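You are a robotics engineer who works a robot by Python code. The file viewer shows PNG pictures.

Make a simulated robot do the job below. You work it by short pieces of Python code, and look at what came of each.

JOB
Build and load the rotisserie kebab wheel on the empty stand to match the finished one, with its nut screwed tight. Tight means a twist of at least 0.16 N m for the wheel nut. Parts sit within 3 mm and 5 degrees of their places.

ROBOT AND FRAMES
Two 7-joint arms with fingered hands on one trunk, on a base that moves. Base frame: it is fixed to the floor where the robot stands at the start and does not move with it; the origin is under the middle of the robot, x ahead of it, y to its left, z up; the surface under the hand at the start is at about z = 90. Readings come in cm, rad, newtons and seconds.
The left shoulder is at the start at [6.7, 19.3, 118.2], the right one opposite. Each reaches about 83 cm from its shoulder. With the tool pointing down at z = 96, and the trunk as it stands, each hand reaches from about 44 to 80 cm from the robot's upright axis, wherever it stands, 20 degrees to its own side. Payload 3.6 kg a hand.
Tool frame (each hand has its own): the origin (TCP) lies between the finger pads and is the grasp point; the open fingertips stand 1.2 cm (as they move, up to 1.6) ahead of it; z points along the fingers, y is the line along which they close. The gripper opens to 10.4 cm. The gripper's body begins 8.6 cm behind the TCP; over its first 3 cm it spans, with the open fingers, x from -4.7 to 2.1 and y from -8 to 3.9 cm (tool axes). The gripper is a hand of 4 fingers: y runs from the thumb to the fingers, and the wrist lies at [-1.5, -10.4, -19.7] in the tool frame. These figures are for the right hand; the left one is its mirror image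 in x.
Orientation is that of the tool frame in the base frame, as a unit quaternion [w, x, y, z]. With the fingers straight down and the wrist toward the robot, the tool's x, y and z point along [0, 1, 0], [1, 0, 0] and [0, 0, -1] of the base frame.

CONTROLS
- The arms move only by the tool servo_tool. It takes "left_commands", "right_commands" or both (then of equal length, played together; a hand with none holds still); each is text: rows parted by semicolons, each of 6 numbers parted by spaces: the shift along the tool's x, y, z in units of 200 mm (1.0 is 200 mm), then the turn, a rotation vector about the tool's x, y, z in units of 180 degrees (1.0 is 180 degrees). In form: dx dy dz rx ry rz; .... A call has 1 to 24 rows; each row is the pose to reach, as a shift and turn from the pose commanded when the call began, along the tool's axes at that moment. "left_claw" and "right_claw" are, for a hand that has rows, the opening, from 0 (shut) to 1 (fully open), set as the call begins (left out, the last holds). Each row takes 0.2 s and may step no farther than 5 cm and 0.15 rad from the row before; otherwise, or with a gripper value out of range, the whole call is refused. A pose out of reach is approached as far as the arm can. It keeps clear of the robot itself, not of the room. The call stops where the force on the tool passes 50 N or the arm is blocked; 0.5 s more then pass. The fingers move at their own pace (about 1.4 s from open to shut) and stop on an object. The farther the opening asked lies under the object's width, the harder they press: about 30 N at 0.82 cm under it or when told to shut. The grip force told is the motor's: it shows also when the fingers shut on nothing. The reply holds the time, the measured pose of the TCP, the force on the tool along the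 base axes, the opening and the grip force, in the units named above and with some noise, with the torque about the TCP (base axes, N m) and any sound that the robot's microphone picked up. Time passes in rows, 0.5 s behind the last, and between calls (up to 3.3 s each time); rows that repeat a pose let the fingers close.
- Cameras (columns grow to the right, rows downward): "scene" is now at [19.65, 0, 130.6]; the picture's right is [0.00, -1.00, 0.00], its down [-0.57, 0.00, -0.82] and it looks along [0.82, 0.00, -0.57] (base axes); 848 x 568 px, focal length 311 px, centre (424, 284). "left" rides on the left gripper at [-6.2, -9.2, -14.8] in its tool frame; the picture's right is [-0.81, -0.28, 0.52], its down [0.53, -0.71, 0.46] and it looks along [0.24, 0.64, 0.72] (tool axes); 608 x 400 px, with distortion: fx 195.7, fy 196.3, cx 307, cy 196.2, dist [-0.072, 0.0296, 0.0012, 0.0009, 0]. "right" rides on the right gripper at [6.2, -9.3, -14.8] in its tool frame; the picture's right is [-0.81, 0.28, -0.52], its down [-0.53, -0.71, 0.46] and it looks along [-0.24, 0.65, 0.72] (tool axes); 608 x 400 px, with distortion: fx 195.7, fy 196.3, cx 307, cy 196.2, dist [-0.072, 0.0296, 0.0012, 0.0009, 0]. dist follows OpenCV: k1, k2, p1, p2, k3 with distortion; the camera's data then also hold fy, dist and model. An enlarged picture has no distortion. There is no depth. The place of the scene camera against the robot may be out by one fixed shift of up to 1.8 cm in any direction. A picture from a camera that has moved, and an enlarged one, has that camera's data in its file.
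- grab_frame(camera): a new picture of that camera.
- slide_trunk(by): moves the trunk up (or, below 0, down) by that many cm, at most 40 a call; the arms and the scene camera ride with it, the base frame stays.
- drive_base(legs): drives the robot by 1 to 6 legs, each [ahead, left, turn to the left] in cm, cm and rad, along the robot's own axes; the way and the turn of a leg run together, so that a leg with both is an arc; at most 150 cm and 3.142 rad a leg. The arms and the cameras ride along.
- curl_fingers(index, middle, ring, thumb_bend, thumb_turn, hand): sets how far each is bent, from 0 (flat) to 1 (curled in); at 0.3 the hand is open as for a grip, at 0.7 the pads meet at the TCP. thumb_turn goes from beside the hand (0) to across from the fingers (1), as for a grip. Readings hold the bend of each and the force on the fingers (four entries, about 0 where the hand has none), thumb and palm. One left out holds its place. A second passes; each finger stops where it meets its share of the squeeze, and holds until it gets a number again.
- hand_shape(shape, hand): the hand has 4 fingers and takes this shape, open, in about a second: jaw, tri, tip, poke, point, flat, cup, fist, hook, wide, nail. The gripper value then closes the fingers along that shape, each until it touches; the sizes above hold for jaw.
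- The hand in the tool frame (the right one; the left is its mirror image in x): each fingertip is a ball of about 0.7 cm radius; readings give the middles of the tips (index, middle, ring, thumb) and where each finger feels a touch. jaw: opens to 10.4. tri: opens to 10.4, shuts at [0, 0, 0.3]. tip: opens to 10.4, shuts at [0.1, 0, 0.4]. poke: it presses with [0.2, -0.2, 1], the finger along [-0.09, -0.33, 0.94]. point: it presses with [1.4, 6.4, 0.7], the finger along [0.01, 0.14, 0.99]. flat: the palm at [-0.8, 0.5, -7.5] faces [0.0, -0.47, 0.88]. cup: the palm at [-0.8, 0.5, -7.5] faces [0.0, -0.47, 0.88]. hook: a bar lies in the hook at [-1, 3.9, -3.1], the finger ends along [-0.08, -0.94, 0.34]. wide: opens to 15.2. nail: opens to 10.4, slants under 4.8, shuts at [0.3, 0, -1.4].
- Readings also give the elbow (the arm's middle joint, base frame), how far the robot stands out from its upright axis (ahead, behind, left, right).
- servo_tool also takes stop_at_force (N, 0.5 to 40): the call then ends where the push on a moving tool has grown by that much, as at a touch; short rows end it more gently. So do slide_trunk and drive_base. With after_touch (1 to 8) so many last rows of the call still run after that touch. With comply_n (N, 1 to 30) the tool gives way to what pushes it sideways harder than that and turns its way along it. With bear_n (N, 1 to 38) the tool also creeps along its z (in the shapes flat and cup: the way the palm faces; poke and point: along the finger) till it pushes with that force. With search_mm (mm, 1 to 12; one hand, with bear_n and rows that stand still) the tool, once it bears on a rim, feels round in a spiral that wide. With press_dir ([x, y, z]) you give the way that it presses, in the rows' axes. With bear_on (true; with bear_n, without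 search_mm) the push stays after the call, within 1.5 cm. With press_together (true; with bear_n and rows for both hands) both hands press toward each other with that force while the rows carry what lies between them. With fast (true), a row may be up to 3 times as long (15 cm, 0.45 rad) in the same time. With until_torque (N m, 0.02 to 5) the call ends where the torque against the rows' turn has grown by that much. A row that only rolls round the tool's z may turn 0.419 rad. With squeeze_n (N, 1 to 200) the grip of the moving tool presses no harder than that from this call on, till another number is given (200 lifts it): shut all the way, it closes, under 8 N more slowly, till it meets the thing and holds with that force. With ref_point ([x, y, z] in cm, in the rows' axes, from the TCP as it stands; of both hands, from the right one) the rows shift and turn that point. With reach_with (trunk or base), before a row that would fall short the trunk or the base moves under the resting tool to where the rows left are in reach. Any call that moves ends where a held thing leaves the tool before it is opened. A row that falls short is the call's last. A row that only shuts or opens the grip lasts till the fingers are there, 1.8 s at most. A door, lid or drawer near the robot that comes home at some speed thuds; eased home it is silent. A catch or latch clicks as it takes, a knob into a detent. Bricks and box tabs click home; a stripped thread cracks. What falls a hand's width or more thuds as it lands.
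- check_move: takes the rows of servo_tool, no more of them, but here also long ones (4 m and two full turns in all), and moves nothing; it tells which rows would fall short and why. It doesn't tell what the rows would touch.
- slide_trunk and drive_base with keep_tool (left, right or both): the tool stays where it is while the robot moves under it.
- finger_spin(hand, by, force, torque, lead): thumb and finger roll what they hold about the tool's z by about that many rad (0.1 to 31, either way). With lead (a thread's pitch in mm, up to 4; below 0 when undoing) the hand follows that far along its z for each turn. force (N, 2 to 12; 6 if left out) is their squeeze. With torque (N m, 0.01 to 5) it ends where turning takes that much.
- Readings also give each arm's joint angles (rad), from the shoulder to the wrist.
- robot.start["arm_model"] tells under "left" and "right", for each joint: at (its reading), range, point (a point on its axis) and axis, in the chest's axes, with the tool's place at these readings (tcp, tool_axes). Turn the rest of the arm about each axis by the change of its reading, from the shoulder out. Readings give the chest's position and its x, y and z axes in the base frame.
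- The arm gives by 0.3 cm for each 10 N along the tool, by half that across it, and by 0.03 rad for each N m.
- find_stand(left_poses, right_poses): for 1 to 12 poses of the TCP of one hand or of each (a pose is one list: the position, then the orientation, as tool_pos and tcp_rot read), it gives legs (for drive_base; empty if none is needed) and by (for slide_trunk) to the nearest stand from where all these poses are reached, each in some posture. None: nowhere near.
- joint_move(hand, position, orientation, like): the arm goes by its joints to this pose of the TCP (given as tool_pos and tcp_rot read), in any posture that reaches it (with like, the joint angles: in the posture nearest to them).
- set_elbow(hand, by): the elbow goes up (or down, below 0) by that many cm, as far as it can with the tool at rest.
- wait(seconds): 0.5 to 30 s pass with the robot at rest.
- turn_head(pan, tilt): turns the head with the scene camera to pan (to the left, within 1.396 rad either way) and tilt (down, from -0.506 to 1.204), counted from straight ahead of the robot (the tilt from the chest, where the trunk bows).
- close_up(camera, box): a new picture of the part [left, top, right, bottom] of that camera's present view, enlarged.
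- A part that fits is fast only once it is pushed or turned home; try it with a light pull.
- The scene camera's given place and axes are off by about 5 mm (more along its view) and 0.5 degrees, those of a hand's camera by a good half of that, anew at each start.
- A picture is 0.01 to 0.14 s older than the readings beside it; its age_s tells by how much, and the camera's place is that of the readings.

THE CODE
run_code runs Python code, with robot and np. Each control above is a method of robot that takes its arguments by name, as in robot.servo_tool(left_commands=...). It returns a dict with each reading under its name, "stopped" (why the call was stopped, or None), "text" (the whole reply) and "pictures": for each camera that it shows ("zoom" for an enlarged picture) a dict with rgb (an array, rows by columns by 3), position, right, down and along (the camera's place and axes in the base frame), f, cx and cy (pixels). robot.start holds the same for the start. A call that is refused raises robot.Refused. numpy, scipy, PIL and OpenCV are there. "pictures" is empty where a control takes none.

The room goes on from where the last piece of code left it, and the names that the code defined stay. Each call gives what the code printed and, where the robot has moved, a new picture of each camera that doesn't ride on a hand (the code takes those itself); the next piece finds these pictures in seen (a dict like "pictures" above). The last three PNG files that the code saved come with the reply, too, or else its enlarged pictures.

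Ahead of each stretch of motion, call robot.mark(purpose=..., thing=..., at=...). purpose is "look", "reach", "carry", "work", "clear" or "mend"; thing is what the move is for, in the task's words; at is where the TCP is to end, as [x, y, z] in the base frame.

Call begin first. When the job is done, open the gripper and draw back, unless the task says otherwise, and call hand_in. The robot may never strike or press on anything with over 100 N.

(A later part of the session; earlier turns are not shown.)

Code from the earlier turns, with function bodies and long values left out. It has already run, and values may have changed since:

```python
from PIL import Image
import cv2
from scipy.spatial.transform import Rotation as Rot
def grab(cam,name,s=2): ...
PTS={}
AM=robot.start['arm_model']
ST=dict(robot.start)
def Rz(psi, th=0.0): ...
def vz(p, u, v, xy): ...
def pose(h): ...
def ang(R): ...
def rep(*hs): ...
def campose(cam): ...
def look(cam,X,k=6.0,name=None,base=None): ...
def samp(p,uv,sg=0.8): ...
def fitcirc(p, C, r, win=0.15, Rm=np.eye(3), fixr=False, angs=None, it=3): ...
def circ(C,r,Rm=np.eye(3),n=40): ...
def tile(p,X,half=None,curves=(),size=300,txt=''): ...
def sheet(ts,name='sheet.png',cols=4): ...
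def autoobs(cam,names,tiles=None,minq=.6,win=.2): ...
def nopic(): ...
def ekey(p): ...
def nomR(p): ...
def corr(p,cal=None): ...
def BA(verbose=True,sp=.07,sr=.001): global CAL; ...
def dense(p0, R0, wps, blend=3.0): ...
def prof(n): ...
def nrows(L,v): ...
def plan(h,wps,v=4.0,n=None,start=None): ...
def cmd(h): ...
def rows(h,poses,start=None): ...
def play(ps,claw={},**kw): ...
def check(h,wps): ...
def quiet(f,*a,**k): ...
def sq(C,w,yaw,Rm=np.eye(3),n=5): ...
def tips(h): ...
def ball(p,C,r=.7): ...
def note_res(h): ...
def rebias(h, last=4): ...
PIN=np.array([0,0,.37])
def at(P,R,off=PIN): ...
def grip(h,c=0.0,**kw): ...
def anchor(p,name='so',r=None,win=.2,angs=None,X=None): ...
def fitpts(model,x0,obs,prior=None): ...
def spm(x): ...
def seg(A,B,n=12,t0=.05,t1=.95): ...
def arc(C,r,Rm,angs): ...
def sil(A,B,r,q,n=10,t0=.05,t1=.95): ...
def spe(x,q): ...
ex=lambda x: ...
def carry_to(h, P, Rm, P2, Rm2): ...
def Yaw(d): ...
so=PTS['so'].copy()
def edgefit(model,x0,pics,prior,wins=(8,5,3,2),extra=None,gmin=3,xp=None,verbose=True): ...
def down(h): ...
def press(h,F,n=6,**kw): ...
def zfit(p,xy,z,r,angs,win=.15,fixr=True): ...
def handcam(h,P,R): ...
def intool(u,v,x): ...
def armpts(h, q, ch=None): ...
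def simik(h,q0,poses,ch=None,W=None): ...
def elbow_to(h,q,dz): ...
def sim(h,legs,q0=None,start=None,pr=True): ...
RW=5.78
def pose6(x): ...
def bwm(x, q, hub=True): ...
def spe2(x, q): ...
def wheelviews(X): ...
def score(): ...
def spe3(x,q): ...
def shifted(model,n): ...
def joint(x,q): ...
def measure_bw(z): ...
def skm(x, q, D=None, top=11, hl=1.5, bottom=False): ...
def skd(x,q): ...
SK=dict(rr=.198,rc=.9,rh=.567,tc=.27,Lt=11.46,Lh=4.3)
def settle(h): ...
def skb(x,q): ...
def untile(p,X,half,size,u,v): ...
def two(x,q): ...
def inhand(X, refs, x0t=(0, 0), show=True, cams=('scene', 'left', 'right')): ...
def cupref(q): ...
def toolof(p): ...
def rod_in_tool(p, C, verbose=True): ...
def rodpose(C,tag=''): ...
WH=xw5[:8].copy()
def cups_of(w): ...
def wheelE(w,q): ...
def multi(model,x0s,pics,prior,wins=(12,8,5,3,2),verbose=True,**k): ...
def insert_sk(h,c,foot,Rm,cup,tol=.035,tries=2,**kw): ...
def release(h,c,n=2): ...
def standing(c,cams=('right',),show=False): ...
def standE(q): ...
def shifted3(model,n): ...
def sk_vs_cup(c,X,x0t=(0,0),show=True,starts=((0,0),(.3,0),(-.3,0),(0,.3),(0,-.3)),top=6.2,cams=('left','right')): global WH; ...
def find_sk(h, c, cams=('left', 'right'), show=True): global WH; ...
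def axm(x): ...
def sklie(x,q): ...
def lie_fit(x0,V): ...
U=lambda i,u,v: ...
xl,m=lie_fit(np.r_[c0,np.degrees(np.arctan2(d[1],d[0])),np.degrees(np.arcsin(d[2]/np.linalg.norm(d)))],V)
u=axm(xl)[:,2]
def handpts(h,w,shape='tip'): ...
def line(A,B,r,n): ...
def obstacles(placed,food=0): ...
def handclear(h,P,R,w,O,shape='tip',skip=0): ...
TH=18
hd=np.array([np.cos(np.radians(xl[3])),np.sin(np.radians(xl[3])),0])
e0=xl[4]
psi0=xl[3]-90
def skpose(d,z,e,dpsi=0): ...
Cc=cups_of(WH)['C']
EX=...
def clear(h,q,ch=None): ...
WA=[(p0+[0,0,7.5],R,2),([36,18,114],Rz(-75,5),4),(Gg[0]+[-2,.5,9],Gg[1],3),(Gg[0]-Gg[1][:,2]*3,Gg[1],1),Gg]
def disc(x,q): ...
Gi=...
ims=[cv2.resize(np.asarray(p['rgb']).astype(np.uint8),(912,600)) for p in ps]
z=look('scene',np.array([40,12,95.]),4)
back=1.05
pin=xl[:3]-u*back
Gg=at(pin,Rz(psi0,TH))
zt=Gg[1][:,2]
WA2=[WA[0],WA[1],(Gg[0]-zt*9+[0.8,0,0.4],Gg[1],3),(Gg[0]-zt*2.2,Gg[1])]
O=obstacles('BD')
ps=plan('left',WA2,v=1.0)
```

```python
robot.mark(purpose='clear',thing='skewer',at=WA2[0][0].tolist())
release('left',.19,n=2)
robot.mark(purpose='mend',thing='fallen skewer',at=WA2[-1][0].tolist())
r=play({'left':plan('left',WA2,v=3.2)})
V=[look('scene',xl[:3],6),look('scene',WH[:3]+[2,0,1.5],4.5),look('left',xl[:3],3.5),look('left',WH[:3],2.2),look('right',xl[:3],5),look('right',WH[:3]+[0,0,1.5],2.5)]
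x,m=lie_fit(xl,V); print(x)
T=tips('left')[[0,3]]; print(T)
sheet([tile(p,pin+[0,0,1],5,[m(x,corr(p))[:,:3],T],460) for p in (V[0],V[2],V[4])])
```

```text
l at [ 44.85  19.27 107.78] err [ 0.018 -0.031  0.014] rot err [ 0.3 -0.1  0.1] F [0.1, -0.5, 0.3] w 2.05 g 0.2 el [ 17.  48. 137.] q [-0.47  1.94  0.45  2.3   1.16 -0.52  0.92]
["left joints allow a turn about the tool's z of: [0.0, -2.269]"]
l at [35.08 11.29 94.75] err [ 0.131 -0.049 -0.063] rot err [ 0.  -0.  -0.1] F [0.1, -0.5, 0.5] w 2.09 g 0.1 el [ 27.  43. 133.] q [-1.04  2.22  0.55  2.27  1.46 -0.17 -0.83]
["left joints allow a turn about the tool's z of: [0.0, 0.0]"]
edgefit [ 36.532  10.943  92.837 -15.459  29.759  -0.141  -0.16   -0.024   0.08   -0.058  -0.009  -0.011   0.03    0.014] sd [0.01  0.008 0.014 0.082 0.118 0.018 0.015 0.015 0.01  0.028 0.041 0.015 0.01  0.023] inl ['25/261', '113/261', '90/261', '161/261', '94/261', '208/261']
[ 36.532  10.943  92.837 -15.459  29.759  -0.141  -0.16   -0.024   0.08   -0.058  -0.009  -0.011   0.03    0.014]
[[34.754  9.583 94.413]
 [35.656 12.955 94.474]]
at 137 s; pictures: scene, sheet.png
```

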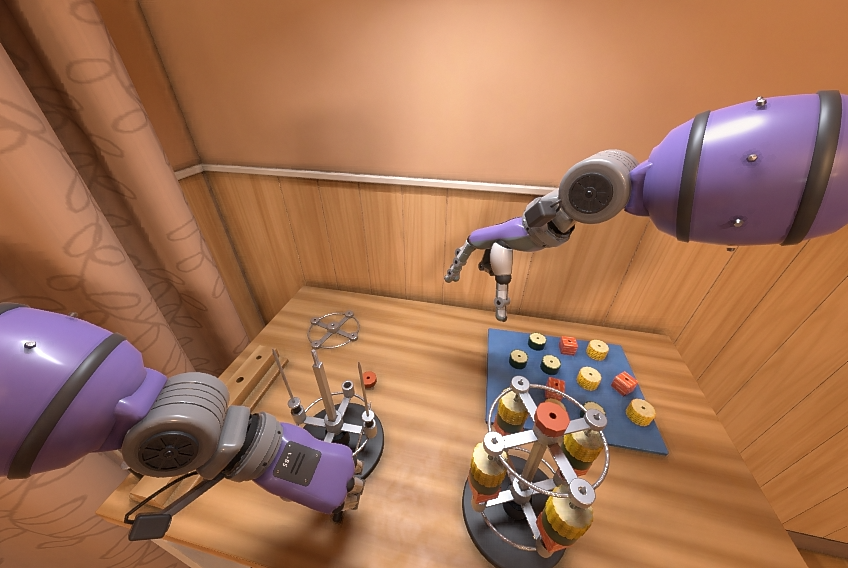

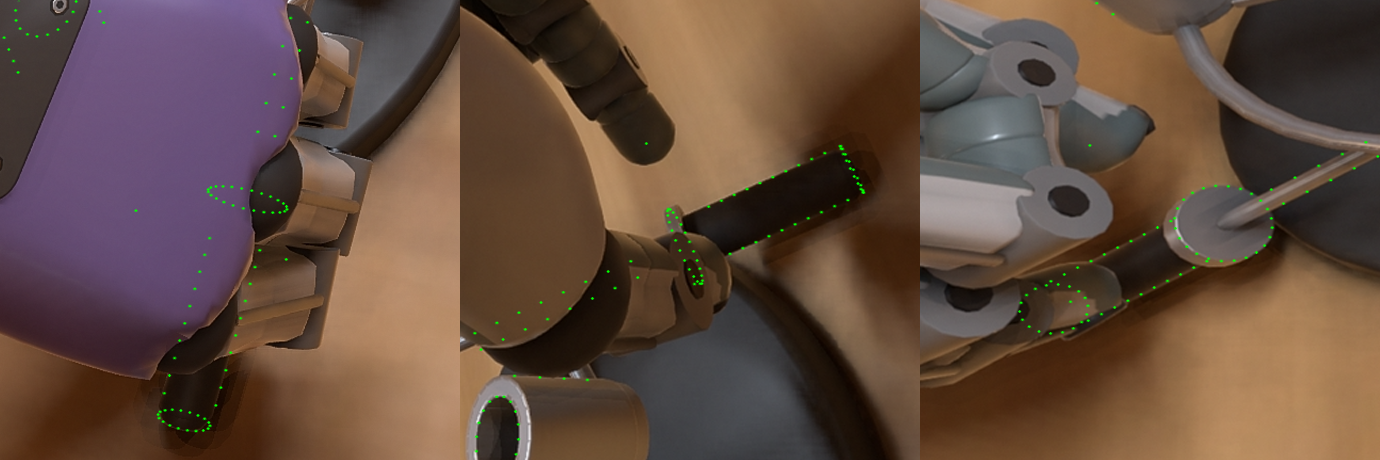

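```python
c0=np.r_[so[:2],0]
cur=[circ(c0+[0,0,z],r,n=120) for z,r in((91.7,7.6),(91.3,8.0),(90.3,8.0))]
Vd=[look('left',[36.5,13.5,91.5],3),look('right',[37,10,91.5],4),z]
sheet([tile(p,X,4,cur,600) for p,X in zip(Vd,([36.5,13.5,91.5],[38,9,91.5],[36.5,13.5,91.5]))])
```

```text
at 137 s; pictures: sheet.png
```

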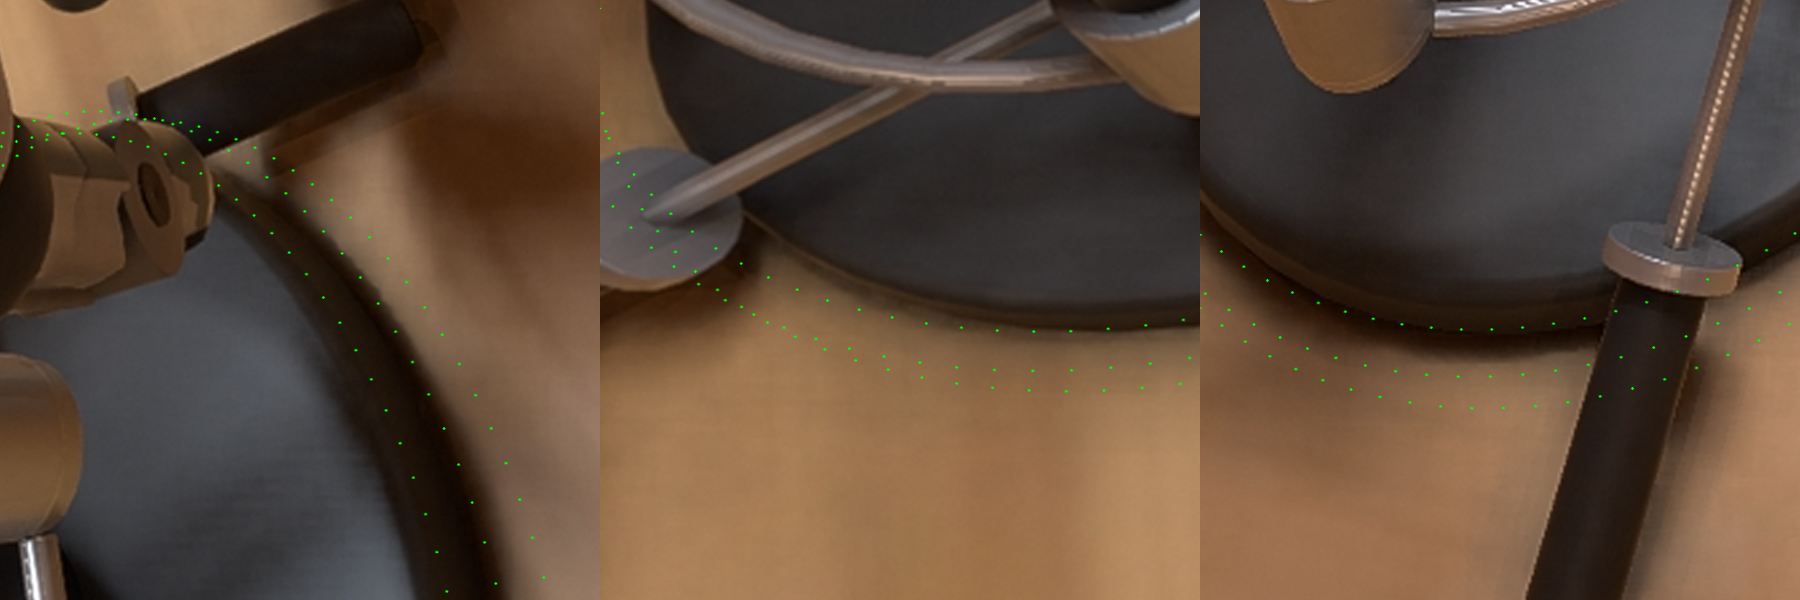

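```python
xl2=x.copy(); u2=axm(xl2)[:,2]; back=1.15
pinL=xl2[:3]+xl2[5:8]*.7-u2*back
Gg=at(pinL,Rz(xl2[3]-90,TH)); print(Gg[0], cmd('left')[0], pose('left')[0])
robot.mark(purpose='mend',thing='fallen skewer',at=Gg[0].tolist())
r=play({'left':plan('left',[Gg],v=1.0)},stop_at_force=3)
V=[look('left',xl[:3],3.5),look('left',WH[:3],2.2),look('right',xl[:3],5),look('right',WH[:3]+[0,0,1.5],2.5),look('scene',WH[:3]+[2,0,1.5],4.5)]
x,m=lie_fit(xl2,V)
T=tips('left')[[0,3]]; print(T)
P,R=toolof(V[0]); o=R.T@(x[:3]+x[5:8]-P); d=R.T@axm(x)[:,2]; print('collar in tool',o,'axis at x=-.05',o+d*(-.05-o[0])/d[0],'back',(o[0]+.05)/d[0], ST['left_fingertips'])
sheet([tile(p,pinL,3.5,[m(x,corr(p))[:,:3],T],600) for p in (V[0],V[2])])
```

```text
[35.361 11.127 92.602] [34.949 11.339 94.813] [35.08 11.29 94.75]
l at [35.5  11.31 92.7 ] err [0.139 0.183 0.098] rot err [-0.1  0.  -0. ] F [0.8, 0.4, -0.2] w 2.09 g 0.1 el [ 28.  43. 132.] q [-1.1   2.25  0.56  2.23  1.32 -0.14 -0.7 ]
["left joints allow a turn about the tool's z of: [0.175, 0.0]"]
edgefit [ 36.541  10.934  92.866 -16.333  30.885  -0.057  -0.073  -0.046   0.079  -0.061  -0.013  -0.011   0.056   0.026] sd [0.013 0.01  0.014 0.08  0.1   0.021 0.017 0.014 0.009 0.029 0.042 0.017 0.01  0.024] inl ['84/261', '145/261', '82/261', '204/261', '112/261']
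[[35.194  9.599 92.367]
 [36.056 12.982 92.421]]
collar in tool [ 0.788 -0.057  0.319] axis at x=-.05 [-0.05  -0.066  0.509] back 0.8597650241701071 [[0.05, 1.73, 0.37], [0.89, -0.38, -4.67], [2.54, -0.74, -5.54], [0.0, -1.76, 0.29]]
at 138 s; pictures: scene, sheet.png
```

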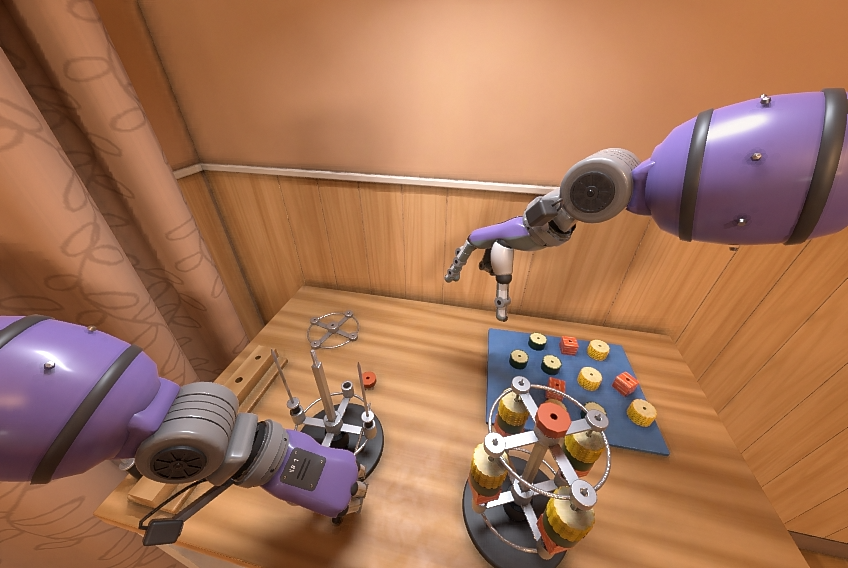

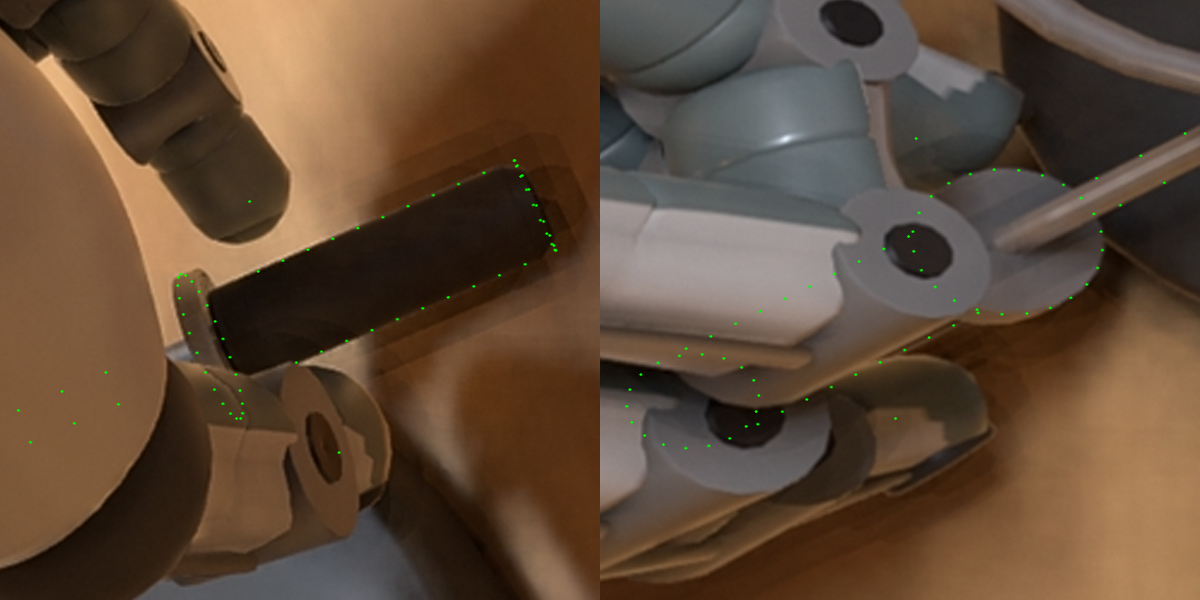

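```python
P0,R0=cmd('left')
dt=-d*.36+np.array([0,-.05,.22])
G=(P0+R0@dt,R0)
r=play({'left':[G,G]},stop_at_force=3)
V=[look('left',xl[:3],3.5),look('left',WH[:3],2.2),look('right',xl[:3],5),look('right',WH[:3]+[0,0,1.5],2.5),look('scene',WH[:3]+[2,0,1.5],4.5)]
x,m=lie_fit(xl2,V)
P,R=toolof(V[0]); o=R.T@(x[:3]+x[5:8]-P); d=R.T@axm(x)[:,2]; ax=o+d*(-.05-o[0])/d[0]; print('collar in tool',o,'axis at x=-.05',ax,'back',(o[0]+.05)/d[0])
if .15<ax[2]<.42 and (o[0]+.05)/d[0]>1.0:
    grip('left',.03,squeeze_n=10)
    V=[look('left',xl[:3],3.5),look('left',WH[:3],2.2),look('right',xl[:3],5),look('right',WH[:3]+[0,0,1.5],2.5),look('scene',WH[:3]+[2,0,1.5],4.5)]
    x,m=lie_fit(xl2,V)
    P,R=toolof(V[0]); o=R.T@(x[:3]+x[5:8]-P); d=R.T@axm(x)[:,2]; ax=o+d*(-.05-o[0])/d[0]; print('collar in tool',o,'axis at x=-.05',ax,'dir',d)
T=tips('left')[[0,3]]
sheet([tile(p,pinL,3.5,[m(x,corr(p))[:,:3],T],600) for p in (V[0],V[2])])
```

```text
l at [35.34 11.27 92.18] err [ 0.197  0.026 -0.028] rot err [-0.1  0.1 -0. ] F [0.0, -0.1, -0.2] w 2.09 g 0.1 el [ 28.  43. 131.] q [-1.13  2.25  0.56  2.22  1.28 -0.14 -0.68]
["left joints allow a turn about the tool's z of: [0.175, 0.0]"]
edgefit [ 36.528  10.932  92.83  -16.318  31.088  -0.028  -0.049  -0.131   0.079  -0.069  -0.029  -0.013   0.055   0.027] sd [0.013 0.01  0.015 0.083 0.103 0.022 0.019 0.014 0.01  0.03  0.041 0.017 0.01  0.024] inl ['75/261', '135/261', '80/261', '208/261', '107/261']
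collar in tool [ 1.161 -0.014 -0.027] axis at x=-.05 [-0.05  -0.025  0.255] back 1.243481164917527
l at [35.36 11.27 92.2 ] err [ 0.217  0.026 -0.008] rot err [-0.1  0.1 -0. ] F [-0.1, -0.5, -0.6] w 0.78 g 10.4 el [ 28.  43. 132.] q [-1.13  2.25  0.56  2.22  1.28 -0.13 -0.68]
["left joints allow a turn about the tool's z of: [0.175, 0.0]"]
tips [[-0.11, 0.92, 0.34], [0.93, -0.28, -5.28], [2.56, -0.71, -6.09], [0.01, -1.25, 0.23]] ff [9.2, 0.0, 0.1, 0.0, 9.3, 0.1]
edgefit [ 36.509  11.078  92.826 -17.515  30.894  -0.006  -0.071  -0.125   0.087  -0.08   -0.014  -0.011   0.049   0.026] sd [0.014 0.01  0.015 0.086 0.109 0.022 0.017 0.014 0.01  0.03  0.042 0.017 0.01  0.024] inl ['75/261', '144/261', '71/261', '196/261', '104/261']
collar in tool [ 1.113 -0.126 -0.024] axis at x=-.05 [-0.05  -0.158  0.242] dir [ 0.974  0.027 -0.223]
at 140 s; pictures: scene, sheet.png
```

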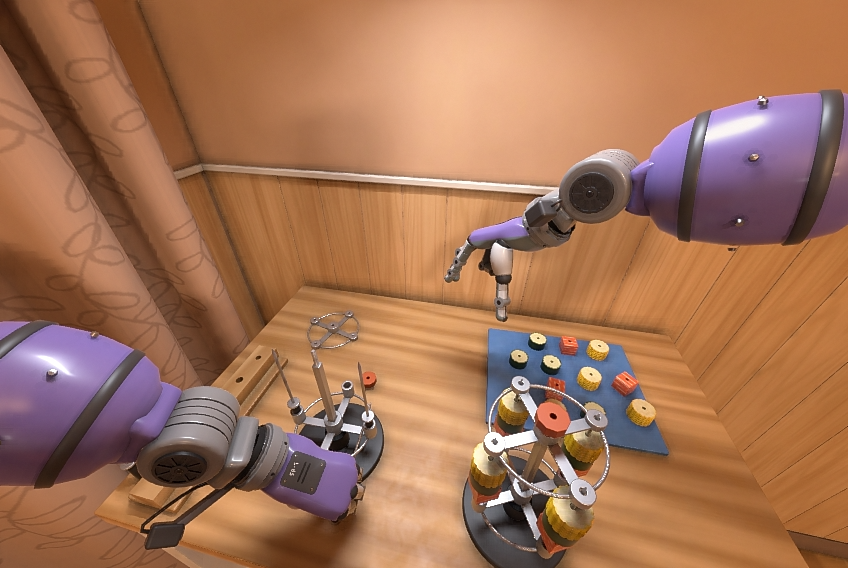

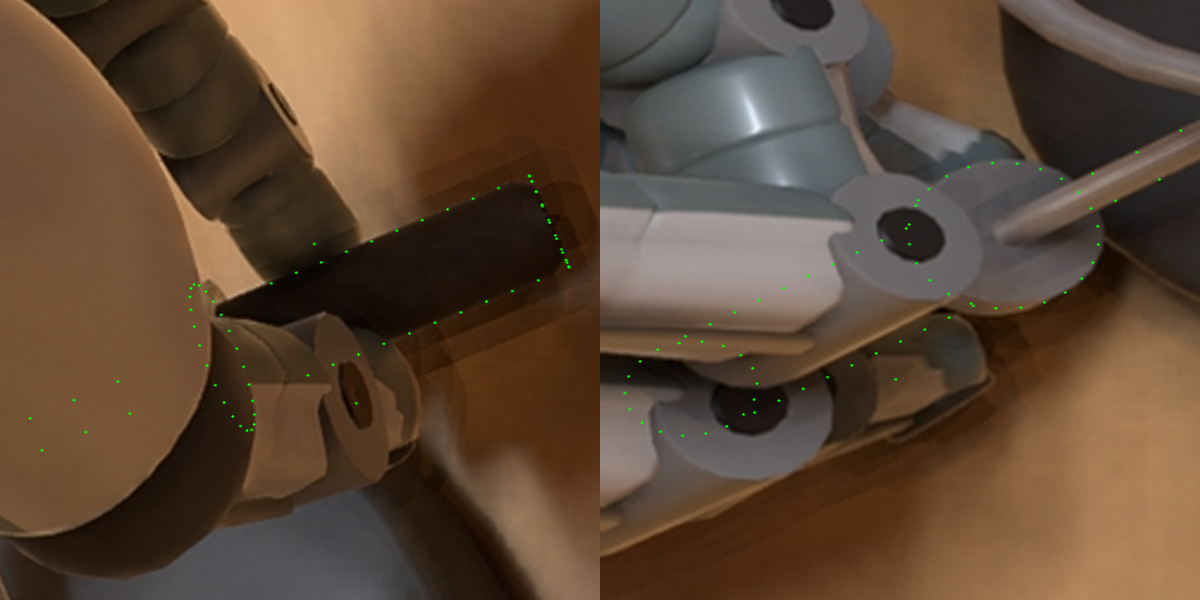

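```python
Gold=at(xl[:3]-u*1.4,Rz(psi0,TH)); P0,R0=cmd('left')
def rel(w):
    D=w[1]@Gold[1].T; return (w[0]+D@(P0-Gold[0]),D@R0)
EX2=[rel(w) for w in EX]
col0=x[:3].copy(); u0=axm(x)[:,2]
def skat(P,R):
    D=R@R0.T; return P+D@(col0-P0),D@u0
def skclear(P,R):
    c,uu=skat(P,R); S=np.vstack([np.c_[c+np.outer(np.linspace(0,11.46,60),uu),np.full(60,.2)],np.c_[c-np.outer(np.linspace(0,4.0,10),uu),np.full(10,.57)]])
    rim=np.c_[circ(WH[:3]+[0,0,.2],RW,n=300),np.full(300,.15)]; cs=cups_of(WH)
    def dd(O): return (np.linalg.norm(S[:,None,:3]-O[None,:,:3],axis=2)-S[:,3:]-O[None,:,3]).min()
    dD=cs['D']-WH[:3]; dD[2]=0; dD/=np.linalg.norm(dD); nn=np.cross([0,0,1],dD)
    spk=np.array([np.r_[WH[:3]+dD*a+nn*b+[0,0,.3],0] for a in np.linspace(1.3,5,20) for b in(-.5,0,.5)])
    return np.round([dd(rim),dd(spk),dd(line(cs['D']-[0,0,2],cs['D'],1.0,8)),dd(line(cs['C']-[0,0,2],cs['C']-[0,0,.9],1.0,8)),dd(line(cs['D'],cs['D']+[0,0,13.5],.2,30)),(c-uu*4.12)[2]-.567*np.hypot(*uu[:2])-90.3],2),c.round(1),round(np.degrees(np.arcsin(uu[2])))
cupC=cups_of(WH)['C']
# final tool attitude: skewer upright
def upright(psi):
    Rr=Rz(psi,77); a=Rr@(R0.T@u0); k=np.cross(a,[0,0,1.]); return Rot.from_rotvec(k/np.linalg.norm(k)*np.arccos(a[2])).as_matrix()@Rr
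Rf=upright(-112); foot0=col0-u0*4.12
Gf=(cupC+[0,0,.9]+Rf@R0.T@(P0-foot0),Rf)
WB=[w+(.5,) for w in EX2[:-1]]+[EX2[-1]+(1,),at([30,13,97],Rz(-120,40))+(2,),(Gf[0]+[-3,-.4,1.0],Rz(-114,68),1.5),Gf]
ps=plan('left',WB,v=1.5)
for P,R in ps[::2]: print(P.round(1),ang(R).round(),*skclear(P,R),handclear('left',P,R,1.1,O)[::3])
q=sim('left',[WB[:6],WB[6:]]); nopic()
```

```text
[34.9 11.3 92.3] [-105.   17.    0.] [ 0.65  0.11 -0.04  3.59  1.22  0.05] [36.3 11.1 92.9] 30 (np.float64(-0.14), np.float64(0.95))
[33.5 11.7 92.2] [-105.   14.    0.] [ 0.53  0.16 -0.07  3.43  1.24  0.09] [34.9 11.5 92.7] 27 (np.float64(0.92), np.float64(0.86))
[30.8 12.5 92. ] [-105.    9.    0.] [0.32 0.16 0.   3.27 1.63 0.08] [32.2 12.3 92.4] 22 (np.float64(3.62), np.float64(0.67))
[29.8 12.8 92.2] [-106.    3.    0.] [0.7  0.64 0.46 3.45 2.66 0.49] [31.2 12.6 92.5] 16 (np.float64(4.4), np.float64(0.86))
[29.3 12.9 92.4] [-111.    0.    0.] [0.65 1.45 0.68 4.11 3.07 0.78] [30.8 12.6 92.6] 13 (np.float64(4.32), np.float64(1.03))
[29.  13.  92.5] [-116.   -1.    0.] [1.49 2.55 1.45 4.81 3.64 0.96] [30.5 12.6 92.6] 12 (np.float64(4.38), np.float64(1.15))
[28.8 13.2 92.7] [-122.   -2.    0.] [2.55 3.72 2.49 5.46 4.36 1.17] [30.2 12.5 92.8] 11 (np.float64(4.64), np.float64(1.34))
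[28.7 13.2 93.2] [-126.    1.    1.] [3.17 4.48 3.22 5.66 4.45 1.59] [30.  12.5 93.5] 14 (np.float64(5.49), np.float64(1.88))
[28.8 13.2 93.9] [-125.    7.    1.] [3.37 4.79 3.21 5.39 4.01 1.98] [30.1 12.5 94.2] 20 (np.float64(5.58), np.float64(2.49))
[29.  13.2 94.4] [-124.   13.    1.] [3.91 5.55 3.43 5.2  3.95 2.35] [30.2 12.6 94.9] 25 (np.float64(5.65), np.float64(3.06))
[29.1 13.2 95. ] [-123.   18.    1.] [4.61 6.64 4.3  5.11 4.01 2.74] [30.4 12.6 95.6] 31 (np.float64(5.77), np.float64(3.64))
[29.3 13.2 95.6] [-123.   24.    1.] [5.33 7.83 5.55 5.2  4.21 3.15] [30.5 12.6 96.4] 37 (np.float64(5.94), np.float64(4.23))
[29.5 13.2 96.2] [-122.   29.    1.] [5.96 8.98 6.86 5.39 4.52 3.61] [30.7 12.7 97.1] 42 (np.float64(5.95), np.float64(4.86))
[29.8 13.2 96.9] [-121.   35.    0.] [6.46 9.99 8.07 5.6  4.92 4.15] [30.9 12.8 97.9] 48 (np.float64(5.73), np.float64(5.54))
[30.3 13.2 97.6] [-120.   41.    0.] [ 6.48 10.77  9.09  5.58  5.36  4.79] [31.2 12.9 98.7] 53 (np.float64(5.31), np.float64(6.3))
[30.9 13.4 98.5] [-119.   46.    0.] [ 6.38 11.04  9.81  5.26  5.73  5.6 ] [31.8 13.1 99.7] 59 (np.float64(4.68), np.float64(7.22))
[31.9 13.6 99.6] [-117.   52.    0.] [ 5.95 10.72 10.03  4.78  5.98  6.65] [ 32.7  13.4 100.9] 65 (np.float64(3.96), np.float64(8.34))
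[ 32.9  13.8 100.8] [-116.   57.    0.] [ 5.26 10.28  9.78  4.1   6.46  7.73] [ 33.6  13.7 102.1] 70 (np.float64(3.57), np.float64(9.47))
[ 33.9  14.  101.9] [-115.   63.    0.] [4.74 9.53 9.47 3.28 7.29 8.83] [ 34.4  13.9 103.3] 76 (np.float64(3.61), np.float64(10.61))
[ 35.1  14.2 102.5] [-114.   68.   -0.] [4.2  8.52 8.66 2.42 7.76 9.53] [ 35.5  14.2 104. ] 81 (np.float64(3.58), np.float64(11.33))
[ 36.6  14.4 102.3] [-113.   73.   -1.] [3.16 6.95 7.48 1.1  7.76 9.33] [ 36.9  14.5 103.8] 86 (np.float64(2.94), np.float64(11.13))
[ 37.6  14.5 102. ] [-112.   76.   -1.] [2.61 5.91 6.8  0.43 7.48 9.03] [ 37.9  14.7 103.5] 89 (np.float64(2.6), np.float64(10.83))
 -> [28.5 13.3 92.7] [-127.   -4.    0.] model 2.3 curtain 5.5 err 0.001 margin j1 0.02 el [ 31.  40. 132.] q [-1.13  2.37  0.64  2.13  2.2  -0.63 -1.53]
 -> [ 37.8  14.6 101.9] [-112.   77.   -1.] model 2.6 curtain 3.0 err 0.001 margin j7 0.02 el [ -0.  45. 114.] q [-0.41  0.99  0.    2.29  2.26 -0.45 -2.98]
at 140 s; pictures: none.png
```

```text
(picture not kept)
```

```python
robot.mark(purpose='mend',thing='fallen skewer',at=EX2[-1][0].tolist())
r=play({'left':plan('left',WB[:5]+[EX2[-1]],v=1.8)},stop_at_force=4)
print(ST['left_finger forces'],ST['left_fingertips'])
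c,uu=skat(*pose('left'))
V=[look('left',c+uu*2,2.5),look('right',c+uu*3,4),look('scene',c+uu*4,4)]
x0=np.r_[c,np.degrees(np.arctan2(uu[1],uu[0])),np.degrees(np.arcsin(uu[2]))]
xs=edgefit(sklie,x0,V,[.3,.3,.3,5,5],wins=(14,9,5,3,2)); print(x0)
sheet([tile(p,c+uu*3,8,[sklie(xs,corr(p))[:,:3]],500) for p in V])
```

```text
l at [28.65 13.37 92.73] err [0.177 0.106 0.006] rot err [-0.2 -0.3  0.2] F [0.6, -0.9, 0.4] w 0.78 g 10.2 el [ 33.  36. 136.] q [-1.    2.55  0.42  2.13 -0.58  0.48  1.31]
["left joints allow a turn about the tool's z of: [0.524, -1.222]"]
[9.2, 0.0, 0.0, 0.0, 9.2, 0.1] [[-0.11, 0.92, 0.34], [0.81, -0.2, -5.87], [2.5, -0.6, -6.56], [-0.01, -1.14, 0.26]]
edgefit [ 29.697  12.59   92.726 -39.081  10.39 ] sd [0.01  0.012 0.02  0.119 0.296] inl ['40/94', '45/94', '6/94']
[ 29.961  12.627  92.805 -39.176   9.309]
at 145 s; pictures: scene, sheet.png
```

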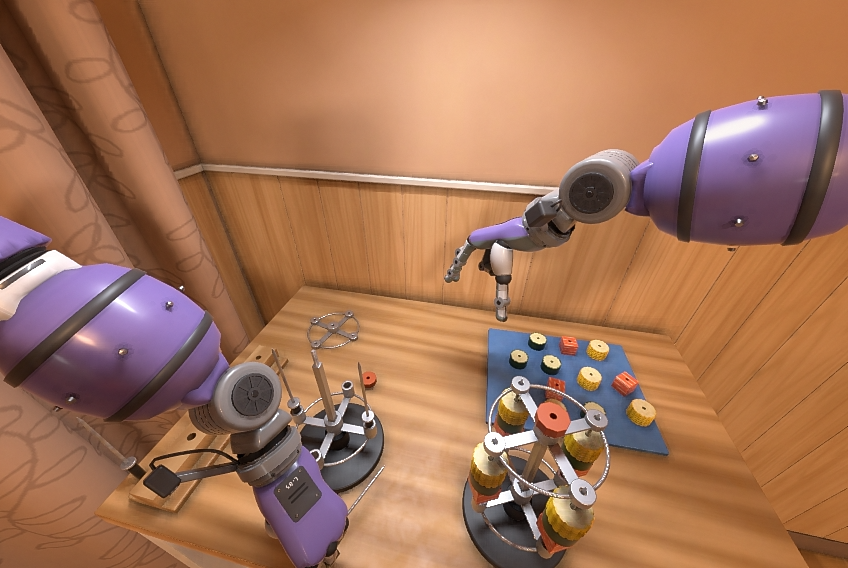

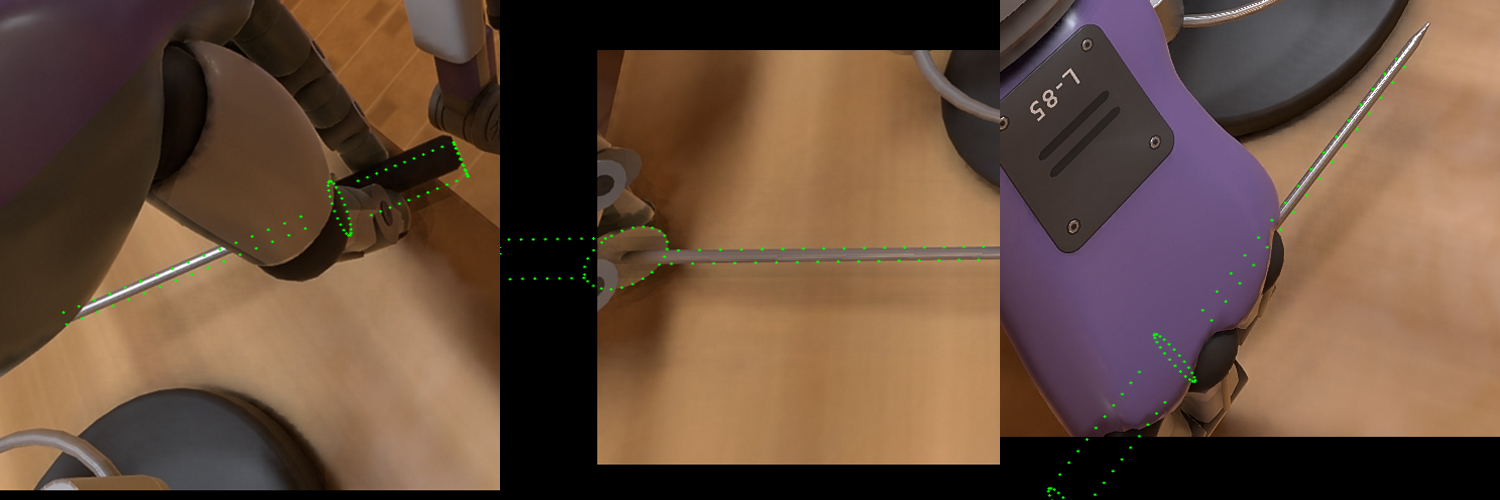

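```python
print(AM['left']['range'])
q=sim('left',[[WB[6]],[WB[7]],[WB[8]]])
ps=plan('left',WB[6:],v=3.0); print(len(ps))
check('left',ps[:24]); nopic()
```

```text
[[-1.15192, 2.96706], [-0.40143, 2.56563], [-2.56563, 2.56563], [0.03491, 2.51327], [-2.86234, 2.86234], [-2.00713, 2.00713], [-3.00197, 3.00197]]
 -> [29.8 13.1 97.3] [-120.   40.   -0.] model 3.7 curtain 2.9 err 0.001 margin j2 0.03 el [ 18.  49. 132.] q [-0.82  1.9   0.18  2.47 -0.99  0.04  0.91]
 -> [ 34.8  14.2 102.9] [-114.   68.   -0.] model 9.8 curtain 2.9 err 0.001 margin j4 0.04 el [  2.  49. 121.] q [-0.62  1.25  0.14  2.44 -0.9   0.29  0.35]
 -> [ 37.8  14.6 101.9] [-112.   77.   -1.] model 5.8 curtain 5.8 err 0.000 margin j4 0.12 el [ -0.  45. 114.] q [-0.41  0.99  0.01  2.29 -0.88  0.45  0.16]
18
every row is in reach
left fingertips at the last pose, as now bent (base frame): [[37.9, 13.6, 101.8], [32.8, 16.9, 104.1], [32.7, 17.3, 105.8], [38.6, 15.6, 101.7]]
at 145 s; pictures: scene, none.png
```

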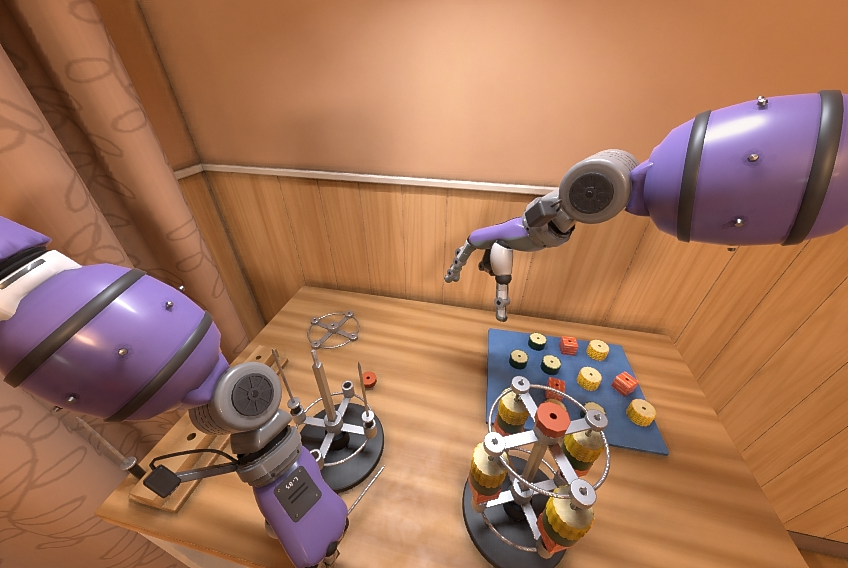

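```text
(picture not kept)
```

```python
robot.mark(purpose='carry',thing='skewer',at=Gf[0].tolist())
r=play({'left':plan('left',WB[6:],v=2.8)})
print(ST['left_finger forces'])
c,uu=skat(*pose('left')); print(c,uu)
foot,Rm,cup=sk_vs_cup('C',c,top=9)
```

```text
l at [ 37.75  14.53 101.89] err [-0.036 -0.039 -0.02 ] rot err [0.2 0.  0. ] F [-0.2, -0.4, 0.0] w 0.68 g 9.8 el [  0.  46. 115.] q [-0.41  1.04 -0.02  2.29 -0.79  0.41  0.08]
["left joints allow a turn about the tool's z of: [0.349, -2.094]"]
[9.1, 0.1, 0.1, 0.0, 9.1, 0.1]
[ 38.001  14.693 103.369] [ 0.    -0.004  1.   ]
foot-cup [ 0.118 -0.265  0.947] tilt [0.585 0.24 ] wheel [43.723 13.756 95.877  0.113  0.245 78.954] scene shift [ 0.009 -0.047  0.028] ['126/245', '120/245', '174/245', '115/245', '138/245', '168/245', '193/245']
at 149 s; pictures: scene, sheet.png
```

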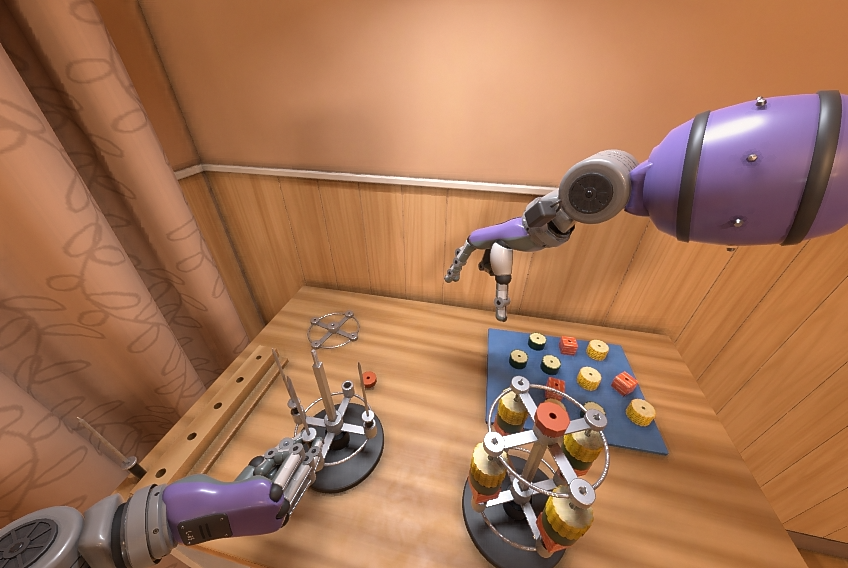

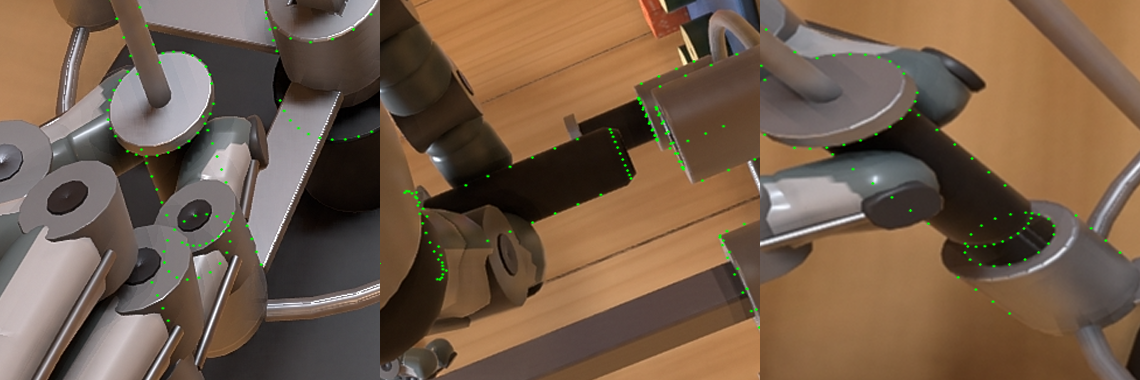

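```python
robot.mark(purpose='carry',thing='skewer',at=(pose('left')[0]-[0,0,.7]).tolist())
G=carry_to('left',foot,Rm,cup+[0,0,.28],np.eye(3)); play({'left':plan('left',[G],v=.6)})
foot,Rm,cup=sk_vs_cup('C',cup+[0,0,4.4],starts=((0,0),),top=9)
G=carry_to('left',foot,Rm,cup+[0,0,.15],Rm); z0=G[0][2]-.15
robot.mark(purpose='work',thing='skewer',at=(G[0]-[0,0,2.2]).tolist())
r=play({'left':[G,G]+[(G[0]-[0,0,d_],G[1]) for d_ in[.1,.22,.4,.7,1.1,1.5,1.8,2.05,2.25]]},stop_at_force=2.5)
print('depth',z0-pose('left')[0][2],ST['left_finger forces'])
foot,Rm,cup=sk_vs_cup('C',cup+[0,0,4.12-(z0-pose('left')[0][2])],starts=((0,0),),top=9)
```

```text
l at [ 37.86  14.89 101.39] err [0.204 0.029 0.149] rot err [ 0.2 -0.2  0.1] F [-0.3, 0.0, 0.2] w 0.68 g 10.0 el [ -0.  46. 114.] q [-0.42  1.   -0.01  2.26 -0.78  0.45  0.05]
["left joints allow a turn about the tool's z of: [0.349, -2.094]"]
foot-cup [0.058 0.098 0.372] tilt [ 0.153 -0.273] wheel [43.725 13.721 95.913  0.121  0.151 78.929] scene shift [ 0.001 -0.016  0.015] ['134/245', '126/245', '179/245', '116/245', '142/245', '157/245', '200/245']
l at [37.75 14.74 98.93] err [ 0.152 -0.023  0.161] rot err [ 0.2 -0.2  0.1] F [0.3, -0.1, 0.6] w 0.68 g 10.3 el [ -0.  45. 112.] q [-0.38  0.95 -0.08  2.19 -0.8   0.49 -0.  ]
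["left joints allow a turn about the tool's z of: [0.349, -2.094]"]
depth 1.9394046239226412 [9.2, 0.0, 0.1, 0.1, 9.2, 0.0]
foot-cup [ 0.077 -0.009 -2.118] tilt [ 0.395 -0.47 ] wheel [43.737 13.718 95.898  0.015 -0.428 79.435] scene shift [-0.005 -0.007  0.022] ['133/245', '154/245', '187/245', '85/245', '120/245', '139/245', '188/245']
at 153 s; pictures: scene, sheet.png
```

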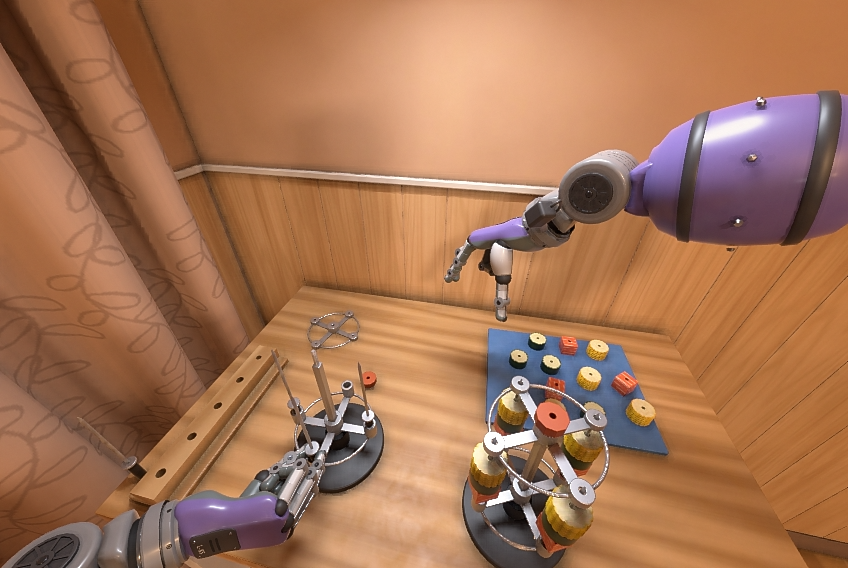

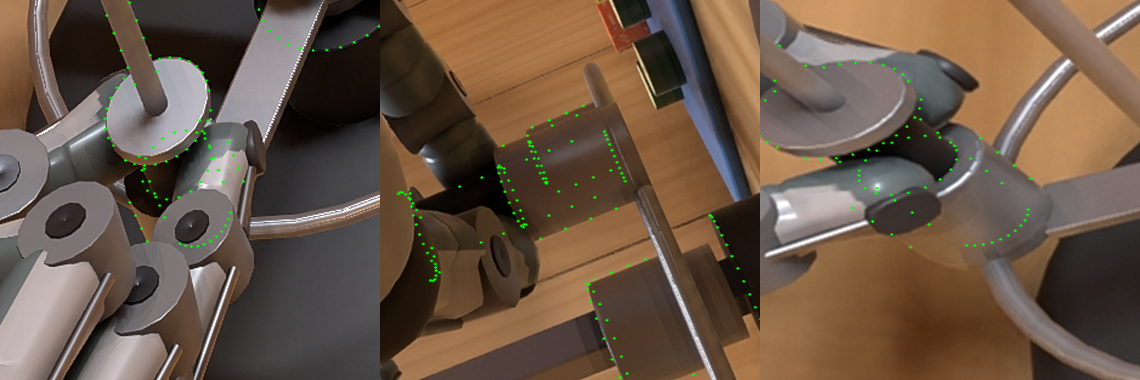

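```python
C1=PTS['sk1c'].copy(); print(C1)
V=[look('scene',C1+[0,0,0],6),look('scene',C1+[0,0,7],6),look('right',C1+[0,0,3],6)]
xs=edgefit(lambda x,q:skm(x,q,dict(SK,Lh=4.12),top=10,hl=3.6,bottom=True),np.r_[C1,0,0],V[:2],[.3,.3,.02,.02,.02],wins=(10,6,3,2))
sheet([tile(p,C1+[0,0,3],8,[skm(xs,corr(p))[:,:3]],500) for p in V])
P0,R0=cmd('left'); Rp=Rz(77,-9)
Gs=at(C1+[0,0,7],Rp)
for via in ([(P0-R0[:,2]*4.5+[0,0,.5],R0,1.5),(np.array([31.,22,108]),Rz(-80,35),3),(np.array([35.,33,112]),Rz(0,0),3),(Gs[0]+[0,0,8],Rp,2),Gs],):
    q=sim('left',[via[:2],via[2:3],via[3:4],via[4:]])
    cA=cups_of(WH)['A']
    q=sim('left',[[(Gs[0]+[0,0,10],Rp)],[at([52,24,114.5],Rz(0,-9))],[at(cA+[0,0,12.1],Rz(-50,-9))]],q0=q)
```

```text
[38.959 42.586 94.605]
edgefit [38.965 42.59  94.604 -0.001 -0.002] sd [0.011 0.02  0.02  0.02  0.019] inl ['54/78', '54/78']
 -> [ 31.  22. 108.] [-80.  35.  -0.] model 2.8 curtain 6.6 err 0.205 margin j1 0.02 el [ -1.  49. 126.] q [-1.13  1.19  1.14  2.49 -1.39  0.7   1.86]
 -> [ 35.  33. 112.] [ 0. -0.  0.] model 12.0 curtain 6.4 err 0.393 margin j1 0.02 el [-13.  42. 124.] q [-1.13  0.74  1.42  2.49 -1.51  0.88  2.98]
 -> [ 38.9  42.6 110. ] [77. -9.  0.] model 3.2 curtain 3.5 err 1.005 margin j1 0.02 el [ 19.  19. 101.] q [ 0.59 -0.11  1.37  2.49 -2.84  1.81  2.98]
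 -> [ 38.9  42.6 102. ] [77. -9.  0.] model 3.0 curtain 3.9 err 0.572 margin j4 0.02 el [ 16.  10. 101.] q [ 0.48 -0.37  1.37  2.49 -2.84  1.5   2.98]
 -> [ 38.9  42.6 112. ] [77. -9.  0.] model 3.1 curtain 2.9 err 0.603 margin j4 0.02 el [ 20.  21. 101.] q [ 0.62 -0.04  1.36  2.49 -2.84  1.9   2.98]
 -> [ 52.   24.1 114.9] [ 0. -9.  0.] model 3.6 curtain 3.0 err 0.597 margin j4 0.02 el [ 28.  23. 106.] q [ 0.84  0.08  0.34  2.03 -2.84  1.99  2.98]
 -> [ 49.4  12.7 110.8] [-50.  -9.   0.] model 4.7 curtain 15.3 err 0.170 margin j5 0.02 el [ 28.  28. 108.] q [ 0.88  0.28 -0.08  1.92 -2.16  1.99  2.95]
at 153 s; pictures: sheet.png
```

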